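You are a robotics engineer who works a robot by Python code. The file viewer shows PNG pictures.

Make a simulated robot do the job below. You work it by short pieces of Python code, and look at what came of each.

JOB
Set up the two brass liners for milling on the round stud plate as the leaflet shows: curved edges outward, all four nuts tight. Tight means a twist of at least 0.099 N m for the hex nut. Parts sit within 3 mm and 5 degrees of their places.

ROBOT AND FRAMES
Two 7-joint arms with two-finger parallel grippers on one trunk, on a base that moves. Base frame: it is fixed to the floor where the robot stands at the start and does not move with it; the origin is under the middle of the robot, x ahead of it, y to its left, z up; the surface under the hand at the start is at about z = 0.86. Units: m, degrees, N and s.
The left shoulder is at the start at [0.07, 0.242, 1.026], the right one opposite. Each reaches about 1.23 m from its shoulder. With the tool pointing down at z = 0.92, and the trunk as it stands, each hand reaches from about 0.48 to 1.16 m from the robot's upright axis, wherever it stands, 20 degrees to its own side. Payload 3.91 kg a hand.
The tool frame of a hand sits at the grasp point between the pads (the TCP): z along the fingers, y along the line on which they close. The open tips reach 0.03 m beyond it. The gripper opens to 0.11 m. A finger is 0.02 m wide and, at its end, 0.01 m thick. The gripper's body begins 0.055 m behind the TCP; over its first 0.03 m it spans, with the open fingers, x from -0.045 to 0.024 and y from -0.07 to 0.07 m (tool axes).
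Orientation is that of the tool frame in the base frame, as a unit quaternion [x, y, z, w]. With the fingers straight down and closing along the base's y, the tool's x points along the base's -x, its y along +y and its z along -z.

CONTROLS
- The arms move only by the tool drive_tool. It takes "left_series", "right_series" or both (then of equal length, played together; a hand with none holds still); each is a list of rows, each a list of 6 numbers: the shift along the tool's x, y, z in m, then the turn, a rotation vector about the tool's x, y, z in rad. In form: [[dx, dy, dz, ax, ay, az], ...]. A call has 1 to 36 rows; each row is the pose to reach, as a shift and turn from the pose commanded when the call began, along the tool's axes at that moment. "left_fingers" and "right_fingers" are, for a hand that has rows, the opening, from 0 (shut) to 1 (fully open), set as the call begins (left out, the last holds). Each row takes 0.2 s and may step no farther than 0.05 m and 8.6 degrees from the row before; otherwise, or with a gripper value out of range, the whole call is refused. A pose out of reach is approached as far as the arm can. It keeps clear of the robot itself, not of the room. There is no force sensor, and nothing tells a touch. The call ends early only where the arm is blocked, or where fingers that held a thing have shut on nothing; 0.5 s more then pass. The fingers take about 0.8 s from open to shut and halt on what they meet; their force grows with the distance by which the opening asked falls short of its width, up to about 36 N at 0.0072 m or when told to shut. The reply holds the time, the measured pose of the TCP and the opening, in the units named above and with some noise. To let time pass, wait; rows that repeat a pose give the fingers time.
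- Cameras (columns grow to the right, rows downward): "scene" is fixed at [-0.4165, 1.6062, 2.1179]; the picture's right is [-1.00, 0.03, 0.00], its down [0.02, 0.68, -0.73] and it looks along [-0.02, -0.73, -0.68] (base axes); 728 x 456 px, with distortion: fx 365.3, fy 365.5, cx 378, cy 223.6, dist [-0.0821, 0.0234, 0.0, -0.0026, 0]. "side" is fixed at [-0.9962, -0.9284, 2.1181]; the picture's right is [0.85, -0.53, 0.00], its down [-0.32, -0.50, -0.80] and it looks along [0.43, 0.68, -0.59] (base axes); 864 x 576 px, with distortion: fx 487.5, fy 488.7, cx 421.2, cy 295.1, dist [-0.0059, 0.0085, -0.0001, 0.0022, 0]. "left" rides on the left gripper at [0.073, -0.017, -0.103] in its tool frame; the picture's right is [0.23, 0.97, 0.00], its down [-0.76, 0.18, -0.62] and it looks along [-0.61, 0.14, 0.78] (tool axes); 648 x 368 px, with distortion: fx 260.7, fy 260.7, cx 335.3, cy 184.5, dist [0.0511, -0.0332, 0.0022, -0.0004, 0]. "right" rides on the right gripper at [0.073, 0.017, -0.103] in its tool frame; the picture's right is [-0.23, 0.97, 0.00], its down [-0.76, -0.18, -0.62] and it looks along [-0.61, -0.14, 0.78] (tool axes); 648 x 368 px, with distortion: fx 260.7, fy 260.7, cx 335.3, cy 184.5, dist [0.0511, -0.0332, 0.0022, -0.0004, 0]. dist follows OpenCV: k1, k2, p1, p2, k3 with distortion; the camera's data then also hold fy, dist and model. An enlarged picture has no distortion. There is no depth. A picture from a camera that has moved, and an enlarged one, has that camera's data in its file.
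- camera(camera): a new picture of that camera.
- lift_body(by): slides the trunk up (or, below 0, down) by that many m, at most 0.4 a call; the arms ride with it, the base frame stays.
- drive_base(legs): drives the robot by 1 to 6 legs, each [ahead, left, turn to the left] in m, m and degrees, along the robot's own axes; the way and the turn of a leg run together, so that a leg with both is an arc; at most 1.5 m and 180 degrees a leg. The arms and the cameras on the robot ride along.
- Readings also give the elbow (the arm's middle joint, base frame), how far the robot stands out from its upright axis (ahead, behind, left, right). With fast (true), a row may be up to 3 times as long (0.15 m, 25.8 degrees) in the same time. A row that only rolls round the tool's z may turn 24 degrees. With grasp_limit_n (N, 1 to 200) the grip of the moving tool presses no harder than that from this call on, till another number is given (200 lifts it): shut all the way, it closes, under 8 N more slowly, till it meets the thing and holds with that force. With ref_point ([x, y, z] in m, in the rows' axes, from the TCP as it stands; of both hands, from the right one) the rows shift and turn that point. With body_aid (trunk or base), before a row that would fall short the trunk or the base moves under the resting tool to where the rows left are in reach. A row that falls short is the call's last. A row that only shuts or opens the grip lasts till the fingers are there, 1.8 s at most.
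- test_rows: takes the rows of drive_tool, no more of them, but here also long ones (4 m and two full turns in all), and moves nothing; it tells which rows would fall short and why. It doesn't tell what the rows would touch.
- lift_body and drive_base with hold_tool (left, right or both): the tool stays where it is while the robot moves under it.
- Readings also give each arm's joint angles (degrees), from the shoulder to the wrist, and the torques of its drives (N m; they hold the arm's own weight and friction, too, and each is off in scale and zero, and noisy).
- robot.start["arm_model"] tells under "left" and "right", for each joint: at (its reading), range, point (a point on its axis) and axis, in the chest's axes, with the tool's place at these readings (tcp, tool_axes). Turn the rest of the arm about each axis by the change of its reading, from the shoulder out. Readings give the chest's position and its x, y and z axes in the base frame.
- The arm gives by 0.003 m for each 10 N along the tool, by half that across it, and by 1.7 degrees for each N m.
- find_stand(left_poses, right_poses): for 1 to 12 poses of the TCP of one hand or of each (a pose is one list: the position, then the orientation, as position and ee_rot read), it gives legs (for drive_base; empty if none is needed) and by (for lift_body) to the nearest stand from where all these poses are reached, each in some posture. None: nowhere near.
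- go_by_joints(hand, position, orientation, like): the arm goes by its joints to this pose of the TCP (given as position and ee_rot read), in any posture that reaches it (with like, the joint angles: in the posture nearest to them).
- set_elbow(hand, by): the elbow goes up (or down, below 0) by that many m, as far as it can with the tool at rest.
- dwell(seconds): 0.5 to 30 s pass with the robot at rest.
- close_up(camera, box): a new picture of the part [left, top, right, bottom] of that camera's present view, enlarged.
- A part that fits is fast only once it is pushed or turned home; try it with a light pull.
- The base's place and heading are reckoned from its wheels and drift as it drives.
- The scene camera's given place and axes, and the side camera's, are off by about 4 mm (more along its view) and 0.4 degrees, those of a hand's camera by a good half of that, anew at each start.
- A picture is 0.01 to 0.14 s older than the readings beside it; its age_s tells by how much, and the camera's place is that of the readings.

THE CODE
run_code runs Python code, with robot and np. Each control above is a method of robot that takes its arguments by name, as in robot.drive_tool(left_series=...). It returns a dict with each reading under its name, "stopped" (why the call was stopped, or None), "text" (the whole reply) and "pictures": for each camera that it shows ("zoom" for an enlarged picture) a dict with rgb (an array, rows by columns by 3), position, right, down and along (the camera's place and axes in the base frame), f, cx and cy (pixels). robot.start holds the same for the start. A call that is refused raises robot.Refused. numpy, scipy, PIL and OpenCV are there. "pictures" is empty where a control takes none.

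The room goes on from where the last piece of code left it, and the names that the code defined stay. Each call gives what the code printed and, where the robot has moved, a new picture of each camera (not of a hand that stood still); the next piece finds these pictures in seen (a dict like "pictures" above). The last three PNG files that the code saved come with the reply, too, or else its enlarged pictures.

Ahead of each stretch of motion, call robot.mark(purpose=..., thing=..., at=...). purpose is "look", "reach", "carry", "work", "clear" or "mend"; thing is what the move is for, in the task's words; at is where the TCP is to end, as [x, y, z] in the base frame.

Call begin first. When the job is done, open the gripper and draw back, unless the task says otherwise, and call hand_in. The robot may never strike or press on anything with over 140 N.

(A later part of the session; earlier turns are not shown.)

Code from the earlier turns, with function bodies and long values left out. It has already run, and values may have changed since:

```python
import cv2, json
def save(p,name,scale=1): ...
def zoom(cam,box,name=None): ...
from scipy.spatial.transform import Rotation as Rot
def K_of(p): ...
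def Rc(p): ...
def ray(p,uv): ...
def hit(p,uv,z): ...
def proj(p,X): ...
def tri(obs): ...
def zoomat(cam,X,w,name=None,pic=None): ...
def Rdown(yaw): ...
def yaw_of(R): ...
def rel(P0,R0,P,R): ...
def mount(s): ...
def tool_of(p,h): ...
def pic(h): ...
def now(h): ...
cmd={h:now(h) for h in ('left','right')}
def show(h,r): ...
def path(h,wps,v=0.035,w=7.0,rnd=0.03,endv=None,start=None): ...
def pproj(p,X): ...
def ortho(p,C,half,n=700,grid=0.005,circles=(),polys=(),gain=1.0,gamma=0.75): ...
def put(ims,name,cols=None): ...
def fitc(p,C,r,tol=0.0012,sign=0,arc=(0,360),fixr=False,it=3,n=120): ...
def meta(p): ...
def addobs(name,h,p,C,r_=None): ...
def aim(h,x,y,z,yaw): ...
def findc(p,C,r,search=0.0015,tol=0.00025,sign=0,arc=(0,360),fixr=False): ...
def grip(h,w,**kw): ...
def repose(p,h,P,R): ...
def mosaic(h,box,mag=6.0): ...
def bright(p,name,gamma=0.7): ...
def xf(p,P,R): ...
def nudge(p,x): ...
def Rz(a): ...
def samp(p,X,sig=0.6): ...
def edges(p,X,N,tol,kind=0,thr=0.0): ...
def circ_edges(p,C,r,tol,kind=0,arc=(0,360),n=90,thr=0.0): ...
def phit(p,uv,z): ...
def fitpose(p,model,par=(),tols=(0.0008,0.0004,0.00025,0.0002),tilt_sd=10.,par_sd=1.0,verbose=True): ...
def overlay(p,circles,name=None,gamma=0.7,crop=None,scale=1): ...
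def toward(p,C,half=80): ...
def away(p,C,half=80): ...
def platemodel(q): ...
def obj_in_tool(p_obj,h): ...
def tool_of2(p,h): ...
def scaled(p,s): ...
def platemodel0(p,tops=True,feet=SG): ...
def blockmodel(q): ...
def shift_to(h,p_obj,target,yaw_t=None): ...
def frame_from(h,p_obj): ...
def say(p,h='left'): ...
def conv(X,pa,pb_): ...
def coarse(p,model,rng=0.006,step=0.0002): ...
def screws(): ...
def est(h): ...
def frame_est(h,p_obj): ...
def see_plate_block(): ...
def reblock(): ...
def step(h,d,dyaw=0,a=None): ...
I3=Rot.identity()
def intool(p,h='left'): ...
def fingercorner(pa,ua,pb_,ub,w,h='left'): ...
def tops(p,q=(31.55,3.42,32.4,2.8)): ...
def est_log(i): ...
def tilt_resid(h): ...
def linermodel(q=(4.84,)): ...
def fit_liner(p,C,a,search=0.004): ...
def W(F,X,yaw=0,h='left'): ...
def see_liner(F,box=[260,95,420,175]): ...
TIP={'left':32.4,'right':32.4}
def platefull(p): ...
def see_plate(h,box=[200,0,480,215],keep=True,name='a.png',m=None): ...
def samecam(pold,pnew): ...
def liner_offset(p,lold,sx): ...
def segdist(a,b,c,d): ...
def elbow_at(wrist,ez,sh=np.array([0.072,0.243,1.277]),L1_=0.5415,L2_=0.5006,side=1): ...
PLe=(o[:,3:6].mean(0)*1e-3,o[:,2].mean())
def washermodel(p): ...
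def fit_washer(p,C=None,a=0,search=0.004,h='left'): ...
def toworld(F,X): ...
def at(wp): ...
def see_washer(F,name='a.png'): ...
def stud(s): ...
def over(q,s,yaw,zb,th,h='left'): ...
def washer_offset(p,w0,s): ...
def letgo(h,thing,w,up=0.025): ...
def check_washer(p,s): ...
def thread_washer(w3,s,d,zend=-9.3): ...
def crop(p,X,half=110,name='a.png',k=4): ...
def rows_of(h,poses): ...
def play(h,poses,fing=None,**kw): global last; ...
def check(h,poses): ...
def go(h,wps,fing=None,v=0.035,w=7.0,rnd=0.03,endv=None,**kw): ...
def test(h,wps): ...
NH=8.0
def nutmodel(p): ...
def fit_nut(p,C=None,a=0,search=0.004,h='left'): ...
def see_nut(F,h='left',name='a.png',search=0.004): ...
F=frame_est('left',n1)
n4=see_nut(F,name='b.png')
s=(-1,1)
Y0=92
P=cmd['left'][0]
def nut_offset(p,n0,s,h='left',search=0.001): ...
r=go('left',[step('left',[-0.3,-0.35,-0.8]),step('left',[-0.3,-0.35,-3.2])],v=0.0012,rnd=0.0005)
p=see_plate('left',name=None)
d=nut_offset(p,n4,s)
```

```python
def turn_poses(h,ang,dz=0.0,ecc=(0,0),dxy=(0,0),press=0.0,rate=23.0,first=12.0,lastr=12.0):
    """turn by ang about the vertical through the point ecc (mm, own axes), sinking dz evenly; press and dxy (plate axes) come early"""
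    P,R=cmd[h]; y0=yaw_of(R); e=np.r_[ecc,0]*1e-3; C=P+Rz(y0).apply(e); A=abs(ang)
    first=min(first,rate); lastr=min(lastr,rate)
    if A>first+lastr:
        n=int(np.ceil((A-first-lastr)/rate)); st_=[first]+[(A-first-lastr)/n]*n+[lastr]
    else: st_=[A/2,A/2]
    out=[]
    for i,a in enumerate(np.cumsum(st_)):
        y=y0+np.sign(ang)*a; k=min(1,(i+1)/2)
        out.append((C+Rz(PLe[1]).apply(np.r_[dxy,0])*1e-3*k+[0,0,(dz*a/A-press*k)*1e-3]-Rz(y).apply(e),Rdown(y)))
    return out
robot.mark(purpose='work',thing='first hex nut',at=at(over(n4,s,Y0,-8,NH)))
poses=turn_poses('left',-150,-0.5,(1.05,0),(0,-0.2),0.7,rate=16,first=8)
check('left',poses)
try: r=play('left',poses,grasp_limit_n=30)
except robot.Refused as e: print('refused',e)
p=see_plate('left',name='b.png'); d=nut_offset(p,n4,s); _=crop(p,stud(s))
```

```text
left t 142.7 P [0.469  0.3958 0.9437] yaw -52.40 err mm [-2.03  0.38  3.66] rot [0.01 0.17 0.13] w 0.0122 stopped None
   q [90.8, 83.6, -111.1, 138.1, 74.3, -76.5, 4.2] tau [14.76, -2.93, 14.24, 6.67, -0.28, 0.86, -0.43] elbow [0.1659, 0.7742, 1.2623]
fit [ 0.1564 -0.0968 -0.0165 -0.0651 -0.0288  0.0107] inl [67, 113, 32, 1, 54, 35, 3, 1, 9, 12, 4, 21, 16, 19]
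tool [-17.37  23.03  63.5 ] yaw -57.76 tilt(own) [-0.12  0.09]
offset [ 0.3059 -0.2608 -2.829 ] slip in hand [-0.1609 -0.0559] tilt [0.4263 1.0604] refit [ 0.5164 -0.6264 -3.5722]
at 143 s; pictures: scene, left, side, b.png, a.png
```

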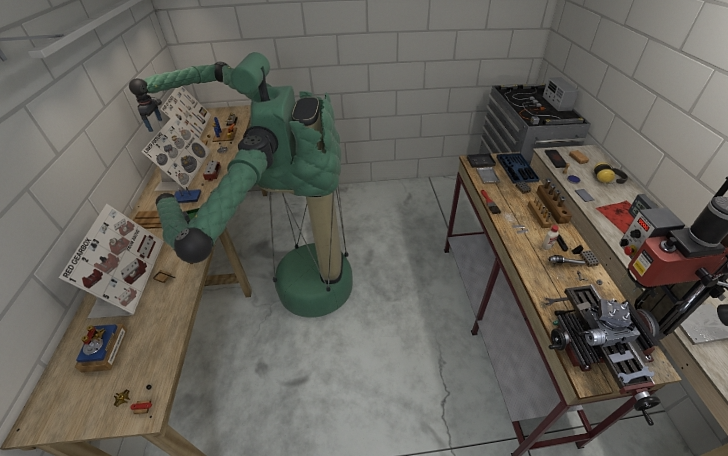

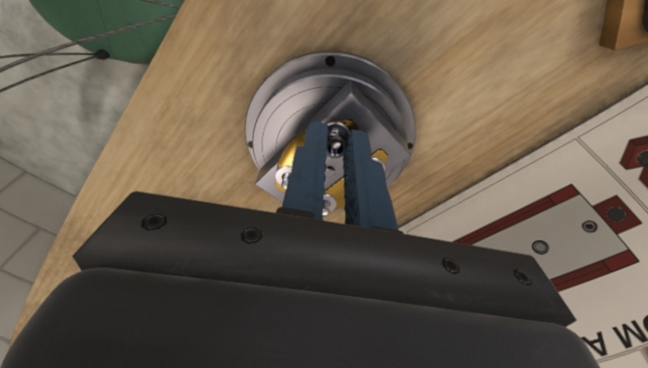

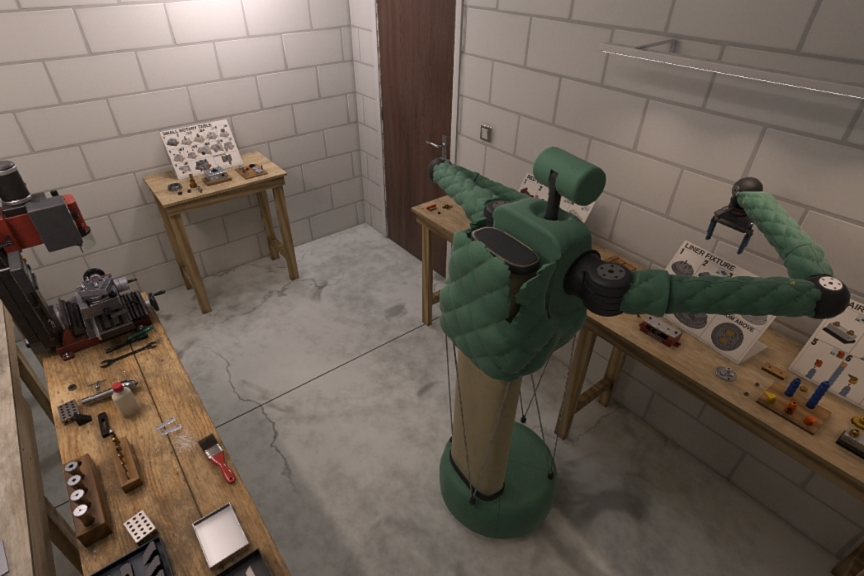

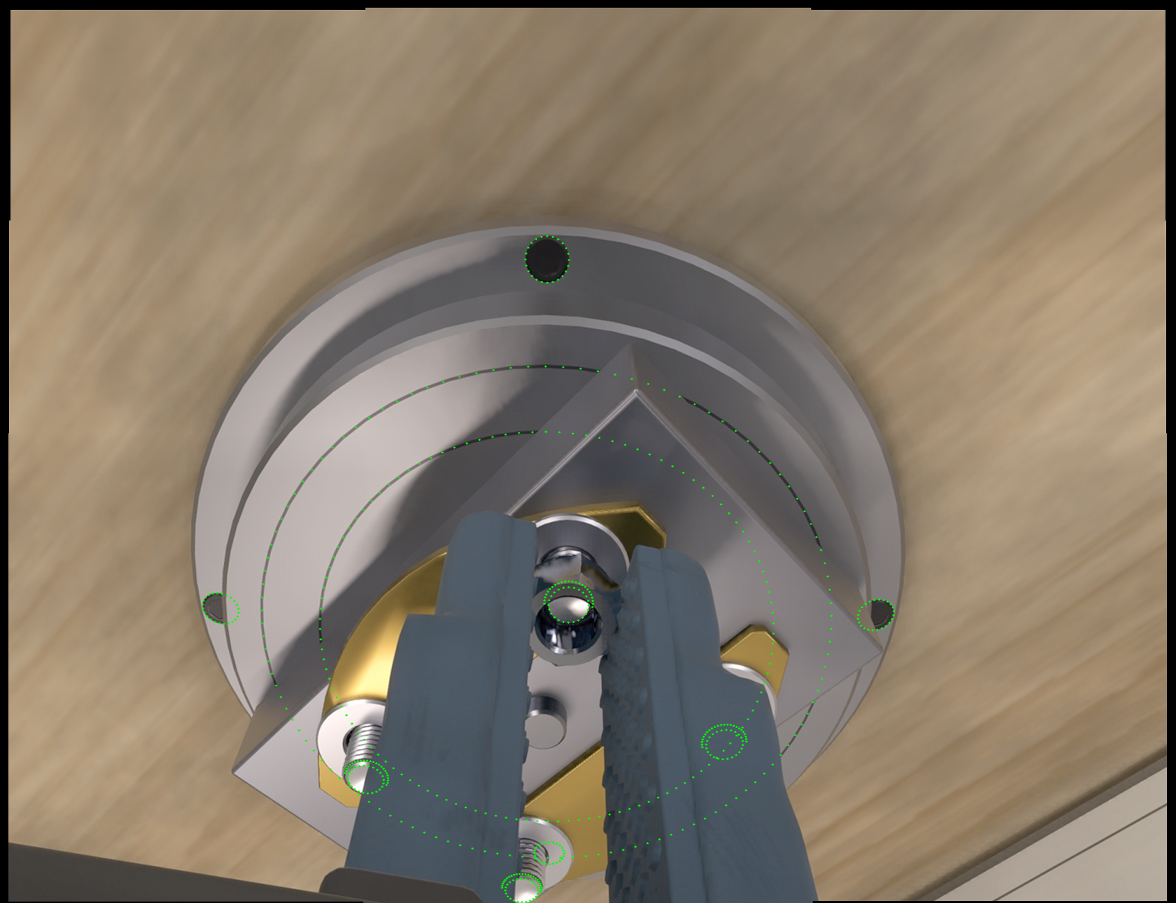

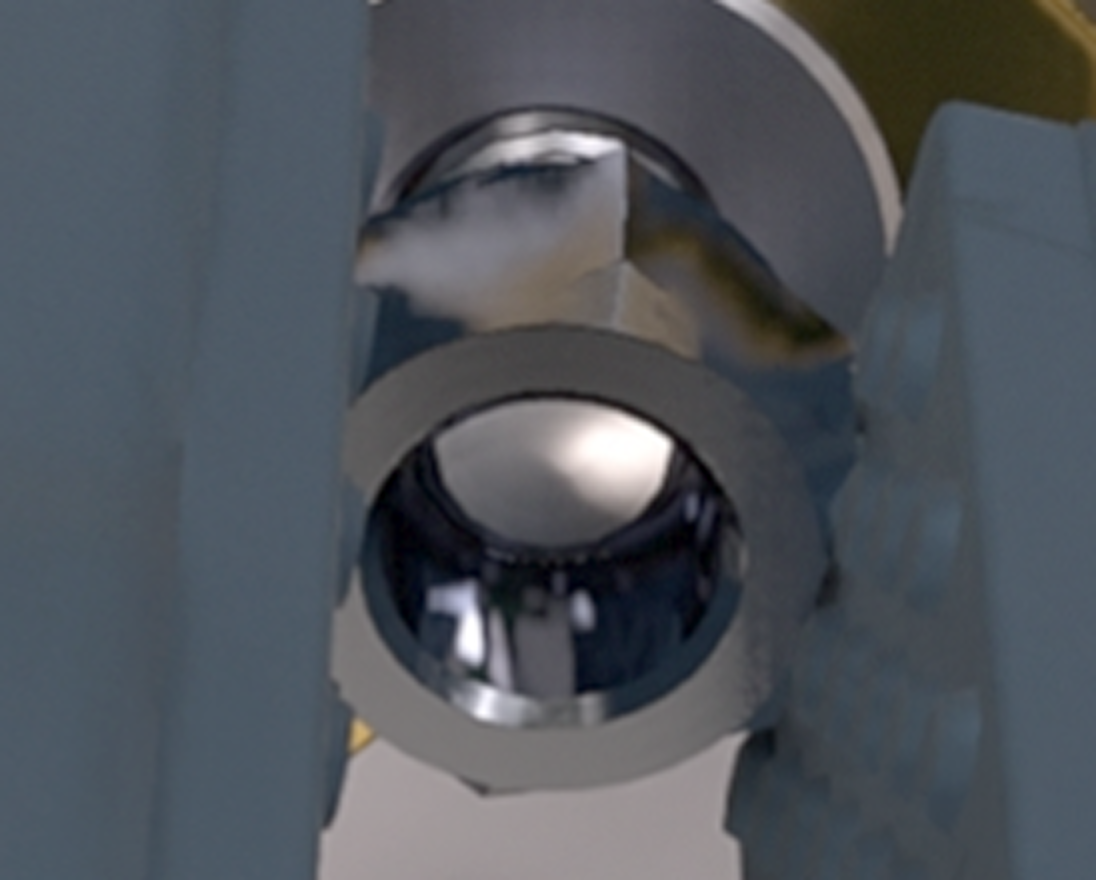

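```python
poses=turn_poses('left',-160,-0.55,(0.85,0),(0,0),0.0)
check('left',poses); r=play('left',poses)
p=see_plate('left',name=None); d=nut_offset(p,n4,s); z0=d[2]
r=go('left',[step('left',[0,0,2.6])],v=0.002)
p=see_plate('left',name='b.png'); d=nut_offset(p,n4,s); _=crop(p,stud(s))
```

```text
left t 144.7 P [0.4718 0.3949 0.9422] yaw 147.69 err mm [-0.5   0.68  2.69] rot [0.37 0.03 0.22] w 0.0122 stopped None
   q [93.1, 83.2, -113.4, 138.1, 74.2, -76.3, -155.3] tau [16.06, -5.06, 15.42, 6.71, 0.02, 1.43, -0.23] elbow [0.1695, 0.7775, 1.2664]
fit [ 0.1021 -0.1437  0.4771 -0.0542 -0.113   0.2455] inl [67, 66, 48, 0, 2, 3, 23, 39, 19, 38, 5, 19, 17, 30]
tool [-16.45  21.63  62.91] yaw 142.47 tilt(own) [-0.27 -0.07]
offset [-0.4473  0.1001 -3.4132] slip in hand [-0.1148 -0.0884] tilt [-0.4316  1.2784] refit [-1.008   0.4076 -4.3793]
left t 145.2 P [0.4717 0.3949 0.9422] yaw 147.67 err mm [-0.53  0.65  0.05] rot [0.28 0.1  0.2 ] w 0.0122 stopped None
   q [93.1, 83.2, -113.4, 138.2, 74.3, -76.3, -155.4] tau [18.4, -4.87, 17.69, 7.81, -0.03, 1.09, -0.37] elbow [0.1681, 0.7749, 1.2636]
fit [ 0.2902 -0.1288  0.5181 -0.0444 -0.1385  0.0854] inl [73, 64, 47, 0, 3, 1, 23, 38, 19, 38, 5, 17, 18, 30]
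tool [-16.4   21.67  62.93] yaw 142.30 tilt(own) [-0.17 -0.11]
offset [-0.4447  0.0987 -3.3964] slip in hand [-0.1065 -0.0818] tilt [-0.34    1.2022] refit [-0.9441  0.3839 -4.259 ]
at 145 s; pictures: scene, left, side, b.png, a.png
```

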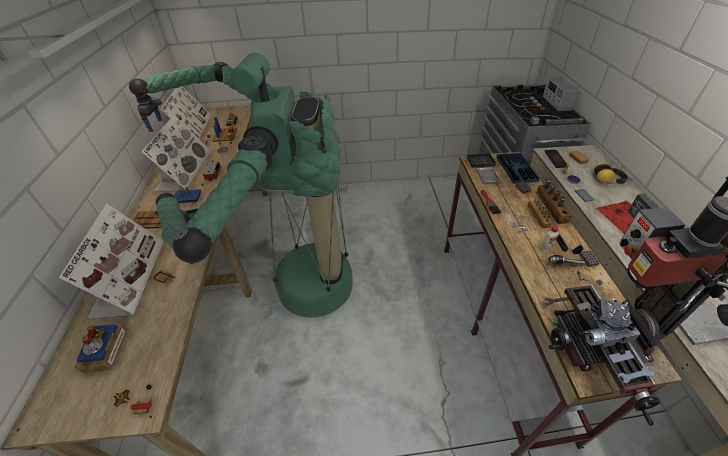

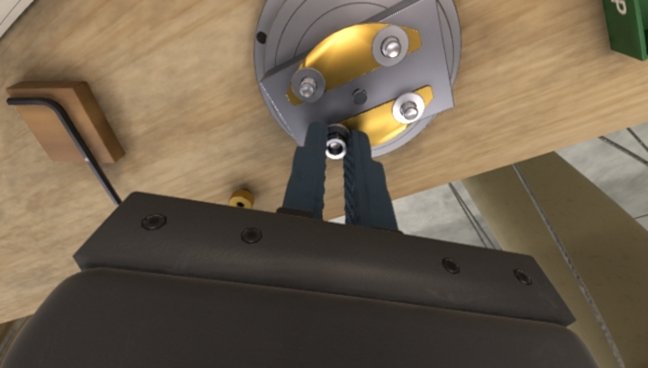

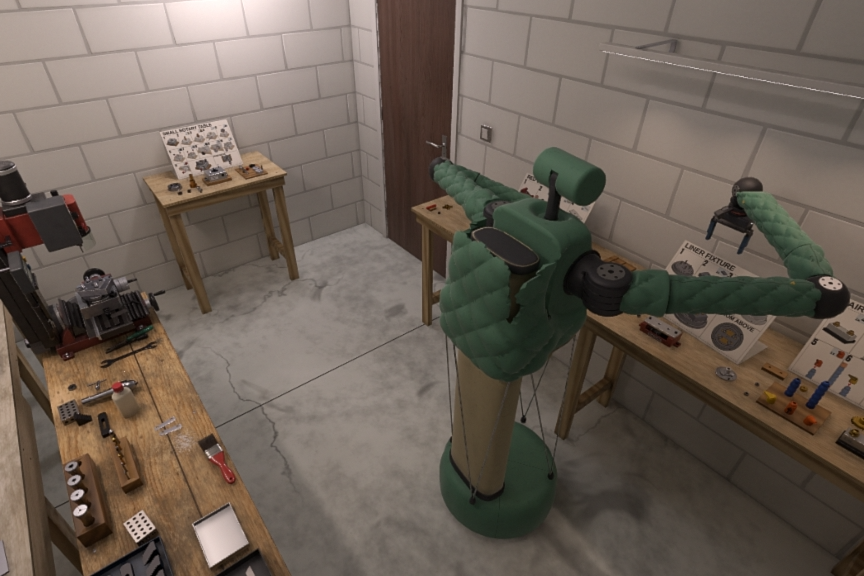

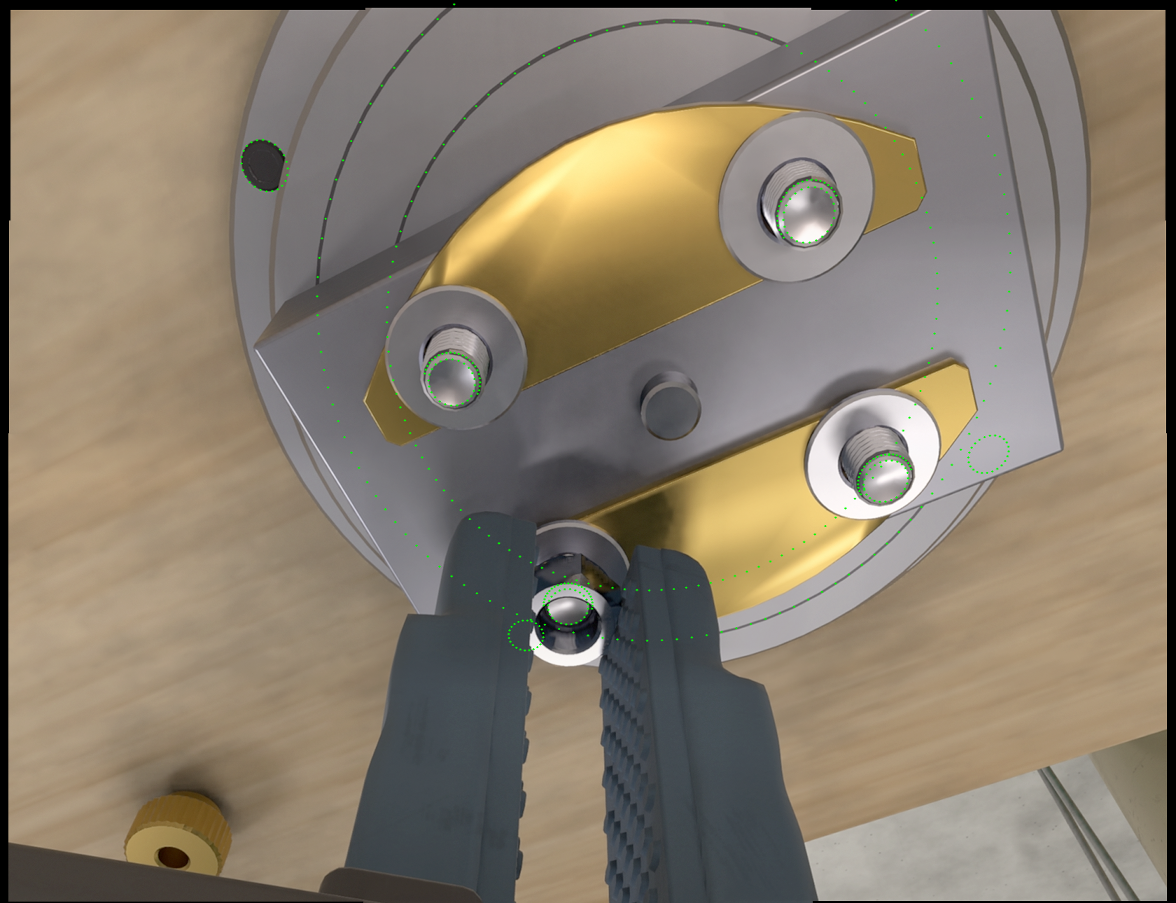

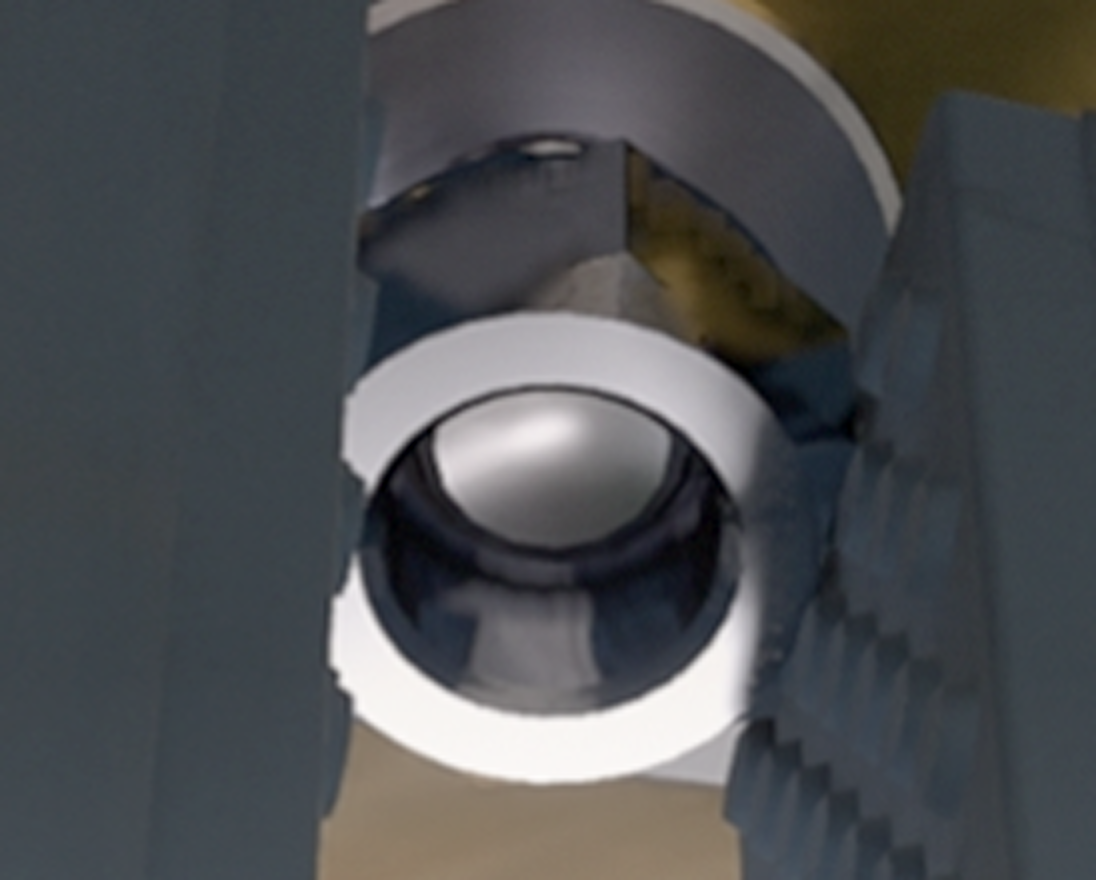

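```python
def nut_top(p,s,z0,rng=1.5):
    """height of a nut's top face, given that it is on the stud's axis"""
    C=np.r_[stud(s)[:2],z0*1e-3]; q=xf(p,C,I3); md=nutmodel(q)
    q,_=fitpose(coarse(q,md,rng*0.7e-3,0.00007),lambda _:md,tols=(0.00025,0.0002,0.00015,0.00012),tilt_sd=0.02,verbose=False)
    X=conv([0,0,0],q,p); o=p['position']; v=X-o; t=((C-o)[:2]@v[:2])/(v[:2]@v[:2]); Y=o+t*v
    return Y[2]*1e3,np.linalg.norm((Y-C)[:2])*1e3,X[2]*1e3
def state(h,s,z0,name='a.png'):
    p=see_plate(h,name=None); P,R=tool_of2(p,h); y=yaw_of(R); zt=nut_top(p,s,z0)
    A=P+R.apply([0,0,0.029]); e=(A-stud(s))[:2]*1e3; eo=Rz(-y).apply(np.r_[e,0])[:2]
    print('nut top %.2f (side %.2f, by size %.2f)'%zt,'tool over top %.2f'%(P[2]*1e3-zt[0]),'axis off plate',e,'own',eo)
    if name:
        q=xf(p,np.r_[stud(s)[:2],zt[0]*1e-3],Rz(y)); hexa=[[(0.0075*np.cos(a),0.0075*np.sin(a)) for a in np.radians(np.arange(0,360,60))]]
        put([cv2.resize(crop(p,np.r_[stud(s)[:2],zt[0]*1e-3-0.004],name=None),(750,600)),ortho(q,[0,0,-0.0008],0.012,600,0.002,polys=hexa,gain=1.3)],name)
    return dict(p=p,z=zt[0],e=e,eo=eo,y=y,over=P[2]*1e3-zt[0])
def windback(h,ang=300,dz=0.0,dxy=(0,0),w=0.020):
    poses=[cmd[h]]+turn_poses(h,ang,0,(0,0),dxy,-dz,rate=23.8,first=14,lastr=10); check(h,poses); return play(h,poses,w)
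S=state('left',s,36.2,None)
r=windback('left',300,-1.7,tuple(-S['e']))
S=state('left',s,S['z'])
```

```text
fit [ 0.2918 -0.1315  0.5152 -0.0471 -0.1443  0.0887] inl [72, 65, 47, 0, 3, 1, 23, 38, 19, 38, 7, 18, 18, 29]
tool [-16.4   21.67  62.92] yaw 142.31 tilt(own) [-0.17 -0.1 ]
nut top 37.16 (side 0.04, by size 36.97) tool over top 25.76 axis off plate [ 0.6067 -0.5662] own [-0.8263  0.0771]
left t 149.3 P [0.4714 0.394  0.9419] yaw 87.58 err mm [-0.2  -0.78  1.53] rot [-0.1  -0.12  0.12] w 0.0201 stopped None
   q [85.2, 83.6, -105.5, 138.1, 73.9, -76.7, 144.1] tau [16.83, 0.85, 15.56, 5.76, -0.4, 0.42, -0.47] elbow [0.1647, 0.7771, 1.2581]
fit [ 0.0668 -0.0247  0.4274 -0.0306 -0.0175 -0.0476] inl [84, 126, 3, 0, 0, 41, 34, 29, 40, 36, 8, 24, 37, 38]
tool [-16.6   21.67  62.72] yaw 82.14 tilt(own) [-0.09  0.16]
nut top 37.11 (side 0.01, by size 36.81) tool over top 25.61 axis off plate [ 0.4279 -0.7481] own [-0.6826 -0.5261]
at 149 s; pictures: scene, left, side, a.png
```

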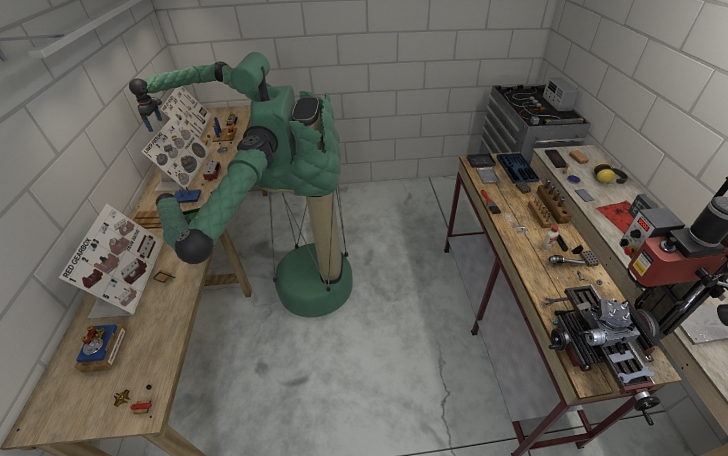

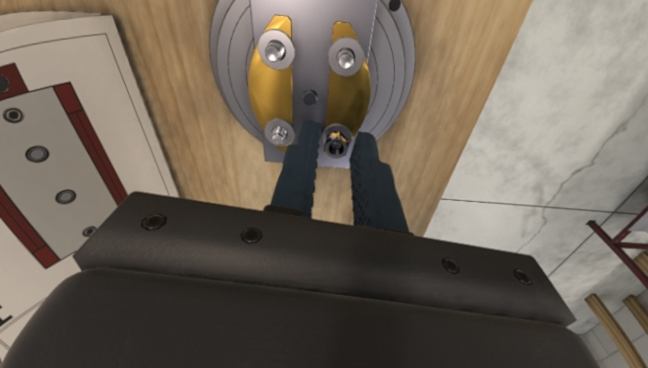

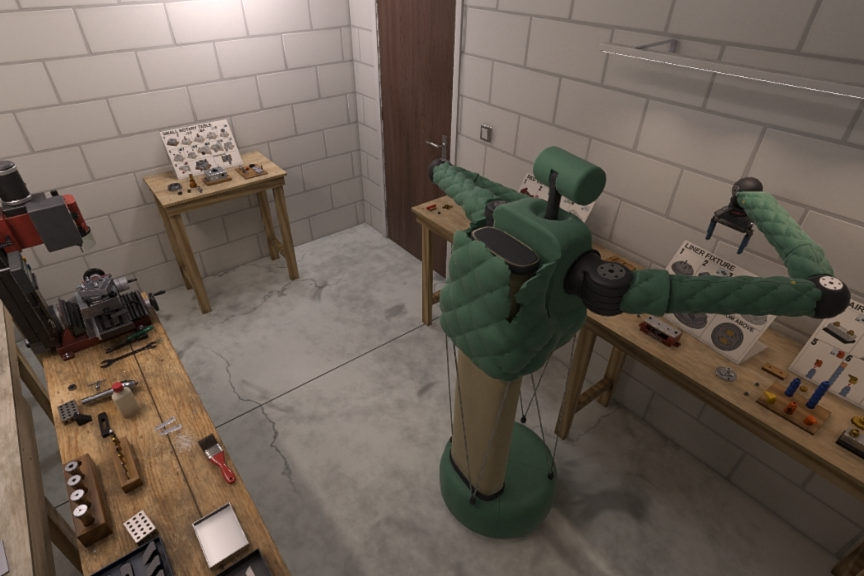

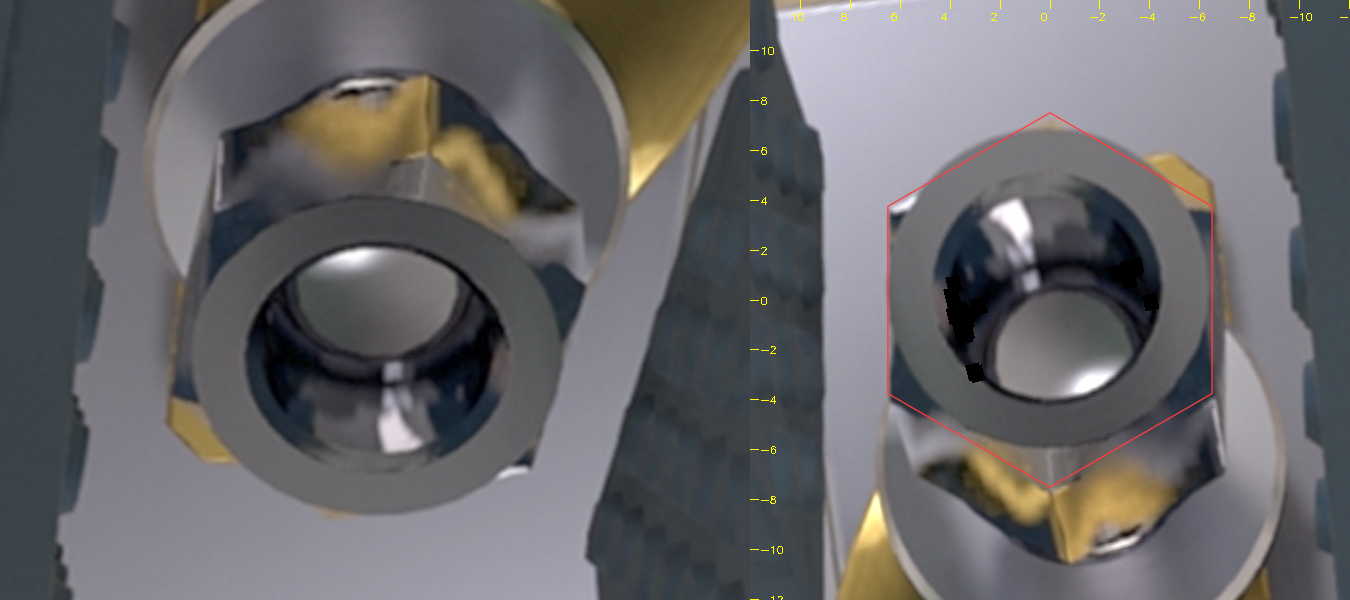

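```python
PITCH=1.25
def stroke(h,S,ang=300,force=15,**kw):
    dxy=Rz(S['y']).apply([0,-S['eo'][1],0])[:2]
    poses=[cmd[h]]+turn_poses(h,-ang,-PITCH*ang/360,(-S['eo'][0],0),dxy,0,**{**dict(rate=23.8,first=14,lastr=10),**kw}); check(h,poses)
    return play(h,poses,0.0,grasp_limit_n=force)
def cycle(h,s,S,name='a.png'):
    z=S['z']; ov=S['over']; ex=S['eo'][0]
    r=stroke(h,S); S=state(h,s,z-1.04,None)
    assert r['stopped'] is None and abs(S['z']-(z-1.04))<0.3 and r[h+'_width']<0.0135,'check'
    r=windback(h,300,np.clip(25.9+TIP[h]-32.4-ov,-0.7,0.7)*0.7,tuple(Rz(S['y']).apply([-ex,0,0])[:2])); return state(h,s,S['z'],name)
S=cycle('left',s,S,None); S=cycle('left',s,S)
```

```text
left t 153.3 P [0.4712 0.3947 0.9411] yaw 147.26 err mm [-0.46 -0.35  1.72] rot [-0.3  -0.07 -0.21] w 0.0126 stopped None
   q [92.8, 83.4, -113.7, 137.9, 74.2, -75.4, -156.2] tau [16.23, -2.41, 14.89, 4.43, -0.96, 0.07, -0.23] elbow [0.1634, 0.7742, 1.2686]
fit [ 0.2026 -0.0581  0.092   0.117  -0.0495  0.1887] inl [75, 67, 47, 0, 1, 2, 22, 39, 19, 39, 3, 24, 17, 31]
tool [-16.45  21.98  61.4 ] yaw 142.04 tilt(own) [0.17 0.25]
nut top 36.09 (side 0.04, by size 35.97) tool over top 25.32 axis off plate [ 0.5923 -0.5025] own [-0.7761  0.0319]
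left t 157.1 P [0.4705 0.3955 0.9423] yaw 87.27 err mm [-0.61  0.02  2.77] rot [-0.15  0.11 -0.2 ] w 0.0195 stopped None
   q [86.2, 83.7, -106.7, 138.0, 74.0, -76.6, 143.6] tau [16.94, -0.38, 15.34, 6.15, -0.43, 0.37, -0.4] elbow [0.1638, 0.7757, 1.2566]
fit [-0.0087  0.2072 -0.5618 -0.0584 -0.0843 -0.0134] inl [81, 128, 1, 0, 5, 34, 34, 29, 40, 36, 7, 29, 38, 39]
tool [-17.02  22.9   61.65] yaw 81.86 tilt(own) [0.04 0.2 ]
nut top 36.06 (side 0.01, by size 35.81) tool over top 25.59 axis off plate [-0.0561  0.4686] own [0.4559 0.1219]
left t 161.6 P [0.4703 0.3965 0.9411] yaw 147.62 err mm [-0.53  1.23  2.56] rot [ 0.29 -0.2   0.15] w 0.0125 stopped None
   q [92.8, 83.4, -113.9, 138.2, 73.4, -75.7, -155.4] tau [19.85, -3.19, 18.34, 7.16, -0.35, 0.35, -0.33] elbow [0.1685, 0.7743, 1.266]
fit [-0.1099 -0.0066 -0.7745 -0.0111 -0.1078  0.0006] inl [61, 66, 49, 0, 4, 1, 23, 39, 21, 38, 12, 35, 18, 28]
tool [-17.52  22.43  60.07] yaw 142.21 tilt(own) [-0.36  0.12]
nut top 35.08 (side 0.04, by size 35.03) tool over top 24.99 axis off plate [-0.36    0.2101] own [0.4133 0.0545]
left t 165.9 P [0.4706 0.3958 0.9397] yaw 87.33 err mm [-0.58  0.84  0.94] rot [-0.05 -0.23 -0.14] w 0.0199 stopped None
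   q [86.0, 83.8, -106.5, 138.1, 73.7, -76.4, 143.8] tau [16.78, 0.03, 15.79, 5.87, -0.54, 0.53, -0.42] elbow [0.1644, 0.7791, 1.258]
fit [-0.1246 -0.0073  0.2589 -0.0828  0.0714 -0.0024] inl [77, 127, 0, 0, 1, 36, 33, 29, 40, 36, 13, 38, 37, 40]
tool [-17.22  22.55  60.78] yaw 81.90 tilt(own) [-0.22  0.19]
nut top 35.02 (side 0.01, by size 34.81) tool over top 25.75 axis off plate [-0.1189  0.1139] own [0.096  0.1338]
at 166 s; pictures: scene, side, a.png
```

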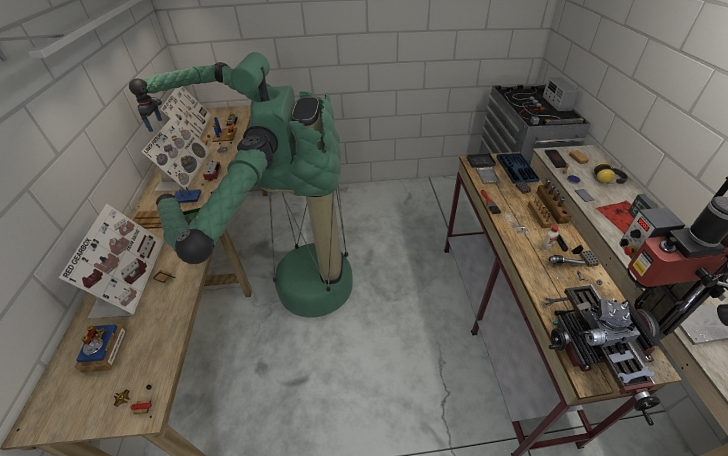

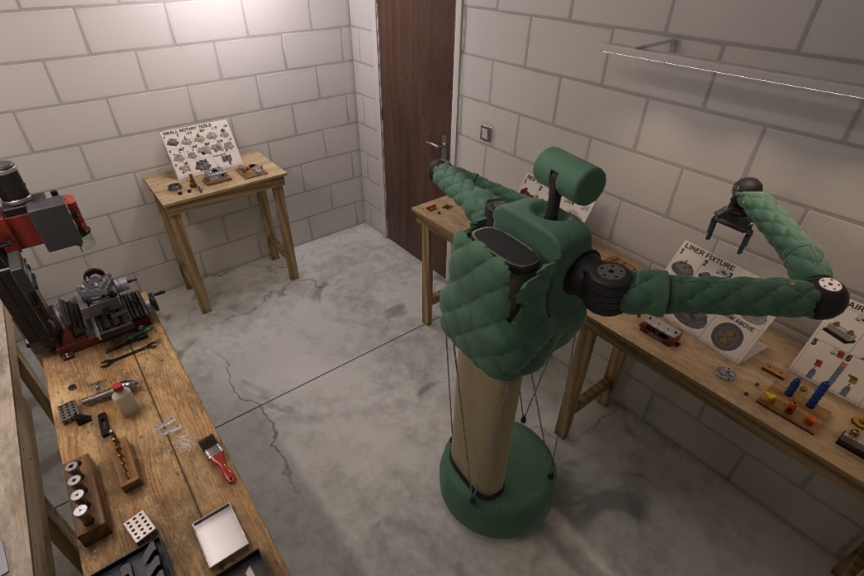

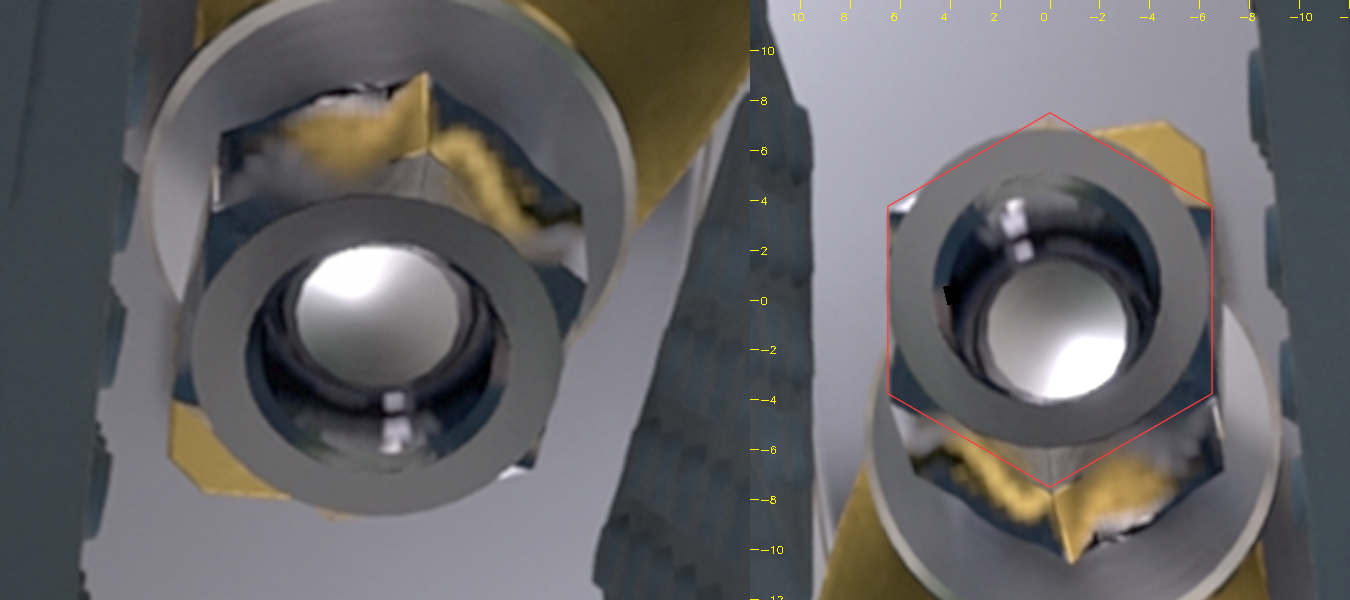

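```python
def cycle(h,s,S,name='a.png'):
    z=S['z']; ov=S['over']; ex=S['eo'][0]
    r=stroke(h,S); S=state(h,s,z-1.04,None)
    assert r['stopped'] is None and abs(S['z']-(z-1.04))<0.3 and r[h+'_width']<0.0135,'check'
    r=windback(h,300,np.clip(26.4+TIP[h]-32.4-ov,-0.9,0.9)*0.7,tuple(Rz(S['y']).apply([-ex*0.7,0,0])[:2])); return state(h,s,S['z'],name)
S=cycle('left',s,S,None); S=cycle('left',s,S)
```

```text
left t 169.9 P [0.4708 0.3947 0.9391] yaw 147.21 err mm [-0.48 -0.19  1.41] rot [ 0.05 -0.09 -0.26] w 0.0129 stopped None
   q [90.8, 83.4, -112.1, 138.1, 73.3, -75.7, -155.8] tau [16.98, -1.81, 16.11, 8.18, 0.01, 0.15, -0.34] elbow [0.1651, 0.7788, 1.2677]
fit [ 0.1906 -0.1795  0.2934  0.0241 -0.0889  0.1854] inl [73, 68, 50, 0, 3, 0, 23, 39, 19, 38, 18, 37, 16, 27]
tool [-17.2   22.29  59.22] yaw 142.01 tilt(own) [-0.18  0.06]
nut top 34.02 (side 0.04, by size 33.83) tool over top 25.20 axis off plate [-0.1244  0.0108] own [0.1047 0.068 ]
left t 173.6 P [0.4693 0.3955 0.9406] yaw 87.64 err mm [-2.02  0.57  2.42] rot [-0.09 -0.05  0.18] w 0.0194 stopped None
   q [86.5, 83.8, -107.3, 138.1, 73.7, -76.3, 144.0] tau [16.49, -0.61, 15.5, 6.25, -0.58, 0.43, -0.45] elbow [0.1645, 0.7776, 1.2593]
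fit [ 0.1517  0.1231 -0.0196 -0.104  -0.1388 -0.0808] inl [84, 124, 1, 0, 1, 36, 33, 31, 40, 36, 25, 40, 37, 40]
tool [-18.14  22.7   60.37] yaw 82.14 tilt(own) [-0.18  0.21]
nut top 33.99 (side 0.01, by size 33.79) tool over top 26.38 axis off plate [-1.0609  0.2567] own [0.1092 1.0861]
left t 178.1 P [0.4713 0.3948 0.9387] yaw 147.21 err mm [-0.97  0.04  1.55] rot [ 0.22  0.38 -0.26] w 0.0125 stopped None
   q [93.6, 83.0, -114.8, 137.8, 74.1, -75.7, -156.0] tau [17.84, -4.84, 16.41, 3.6, -1.14, 1.08, -0.49] elbow [0.171, 0.7755, 1.2687]
fit [ 0.1088  0.0253  0.1091  0.0132 -0.1095 -0.0252] inl [70, 67, 49, 0, 1, 3, 22, 39, 19, 39, 17, 36, 16, 30]
tool [-17.04  22.3   59.05] yaw 141.80 tilt(own) [-0.02 -0.31]
nut top 32.99 (side 0.04, by size 32.80) tool over top 26.07 axis off plate [-0.1505  0.0779] own [0.1665 0.0319]
left t 181.9 P [0.4738 0.3943 0.9395] yaw 87.35 err mm [ 1.41 -0.44  2.34] rot [-0.05  0.11 -0.11] w 0.0196 stopped None
   q [88.5, 83.3, -109.3, 137.8, 74.0, -76.2, 144.0] tau [16.78, -1.16, 15.65, 6.12, -0.51, 0.6, -0.49] elbow [0.1691, 0.7723, 1.2611]
fit [-0.0071  0.1395 -0.2358 -0.0015  0.0278  0.0094] inl [76, 130, 1, 0, 5, 42, 34, 30, 40, 37, 24, 34, 34, 39]
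tool [-15.39  21.72  59.44] yaw 82.00 tilt(own) [0.12 0.15]
nut top 32.94 (side 0.01, by size 32.69) tool over top 26.51 axis off plate [ 1.5385 -0.6826] own [-0.462  -1.6185]
at 182 s; pictures: scene, side, a.png
```

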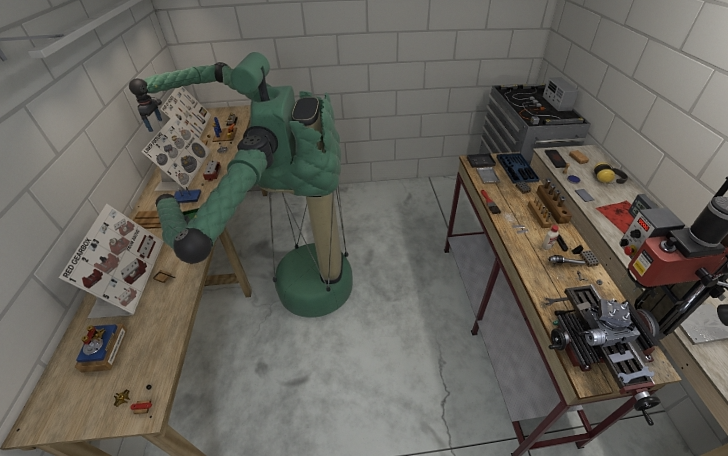

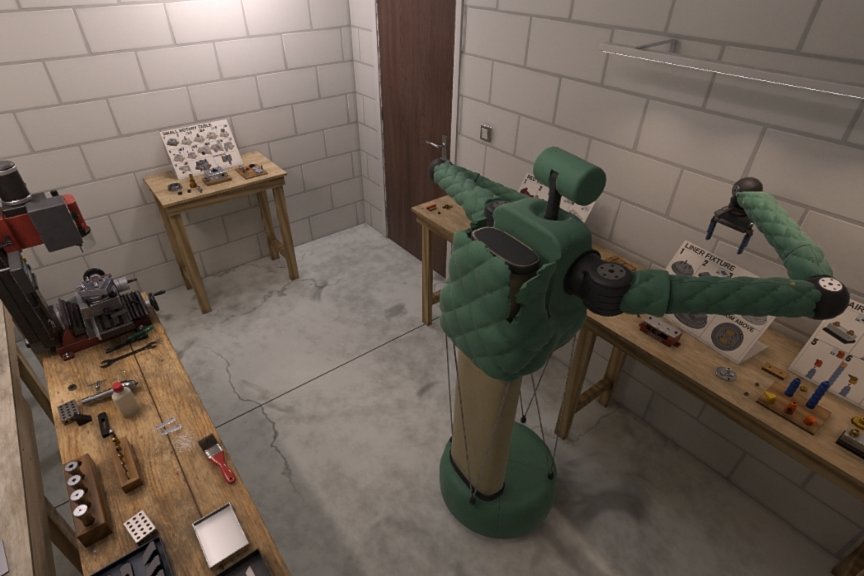

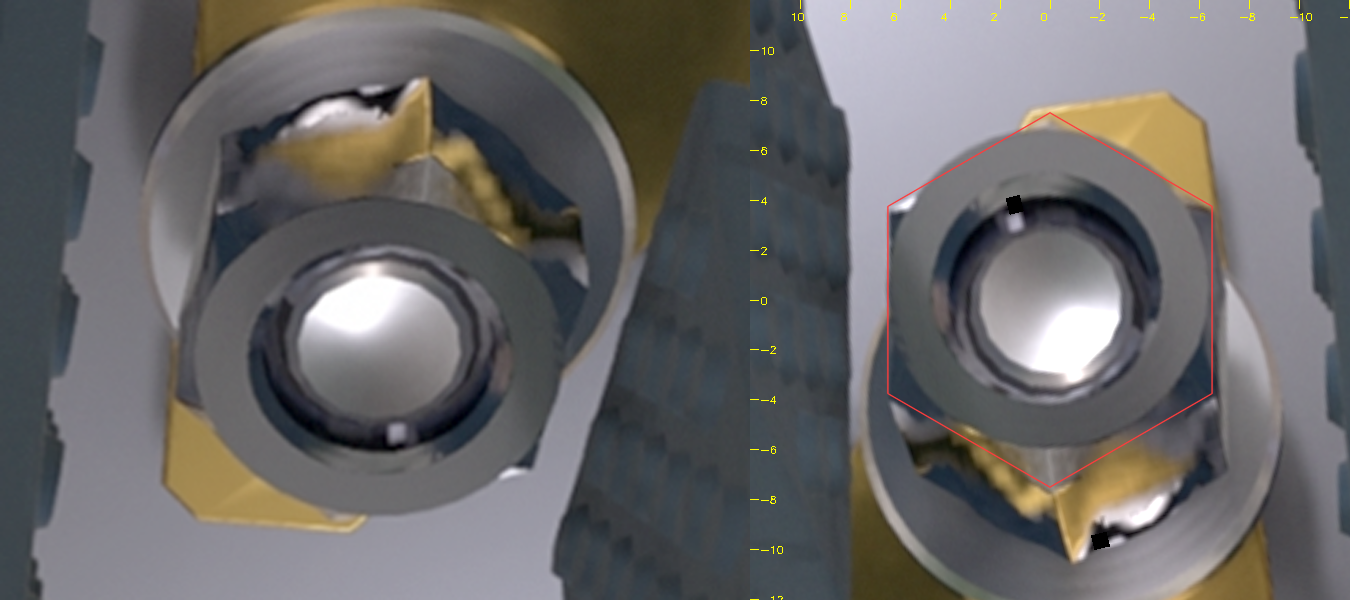

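```python
def stroke(h,S,ang=300,force=15,**kw):
    dxy=Rz(S['y']).apply([0,-0.5*S['eo'][1],0])[:2]
    poses=[cmd[h]]+turn_poses(h,-ang,-PITCH*ang/360,(-S['eo'][0],0),dxy,0,**{**dict(rate=23.8,first=14,lastr=10),**kw}); check(h,poses)
    return play(h,poses,0.0,grasp_limit_n=force)
def more(h,S,ang,**kw):
    poses=turn_poses(h,-ang,-PITCH*ang/360,(-S['eo'][0],0),rate=10,first=8,lastr=8); return play(h,poses,**kw)
r=stroke('left',S,210,20); S=state('left',s,S['z']-0.73)
if r['left_joint torques'][6]>-0.58:
    r=more('left',S,24); S=state('left',s,S['z']-0.08,'b.png')
```

```text
left t 185.2 P [0.4708 0.3956 0.9388] yaw -122.73 err mm [-1.   -0.09  2.44] rot [-0.08  0.11 -0.2 ] w 0.0121 stopped None
   q [89.4, 83.5, -110.7, 137.9, 73.4, -75.7, -66.1] tau [14.91, -1.17, 14.61, 7.95, 0.17, -0.14, -0.39] elbow [0.1668, 0.7737, 1.2643]
fit [-0.0212 -0.3484 -0.3947  0.0916  0.0015  0.0888] inl [59, 125, 56, 3, 57, 10, 22, 36, 17, 32, 22, 24, 5, 6]
tool [-16.71  22.68  58.95] yaw -128.13 tilt(own) [-0.03 -0.02]
nut top 32.31 (side 0.00, by size 31.89) tool over top 26.65 axis off plate [0.2752 0.349 ] own [-0.4445  0.001 ]
left t 186.2 P [0.471  0.3955 0.9389] yaw -146.72 err mm [-0.99  0.    2.6 ] rot [-0.12  0.12 -0.19] w 0.0121 stopped None
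   q [88.5, 83.4, -109.8, 137.8, 73.5, -75.7, -90.1] tau [15.61, -0.9, 14.79, 5.74, -0.31, 0.66, -0.23] elbow [0.1694, 0.7757, 1.2661]
fit [ 0.0064 -0.3545 -0.4383  0.0415 -0.0531  0.1036] inl [69, 120, 60, 23, 43, 0, 14, 36, 19, 36, 21, 29, 4, 16]
tool [-16.53  22.58  58.86] yaw -151.99 tilt(own) [ 0.04 -0.09]
nut top 32.15 (side 0.01, by size 31.80) tool over top 26.71 axis off plate [0.439  0.2083] own [-0.4854  0.0223]
at 186 s; pictures: scene, left, side, a.png, b.png
```

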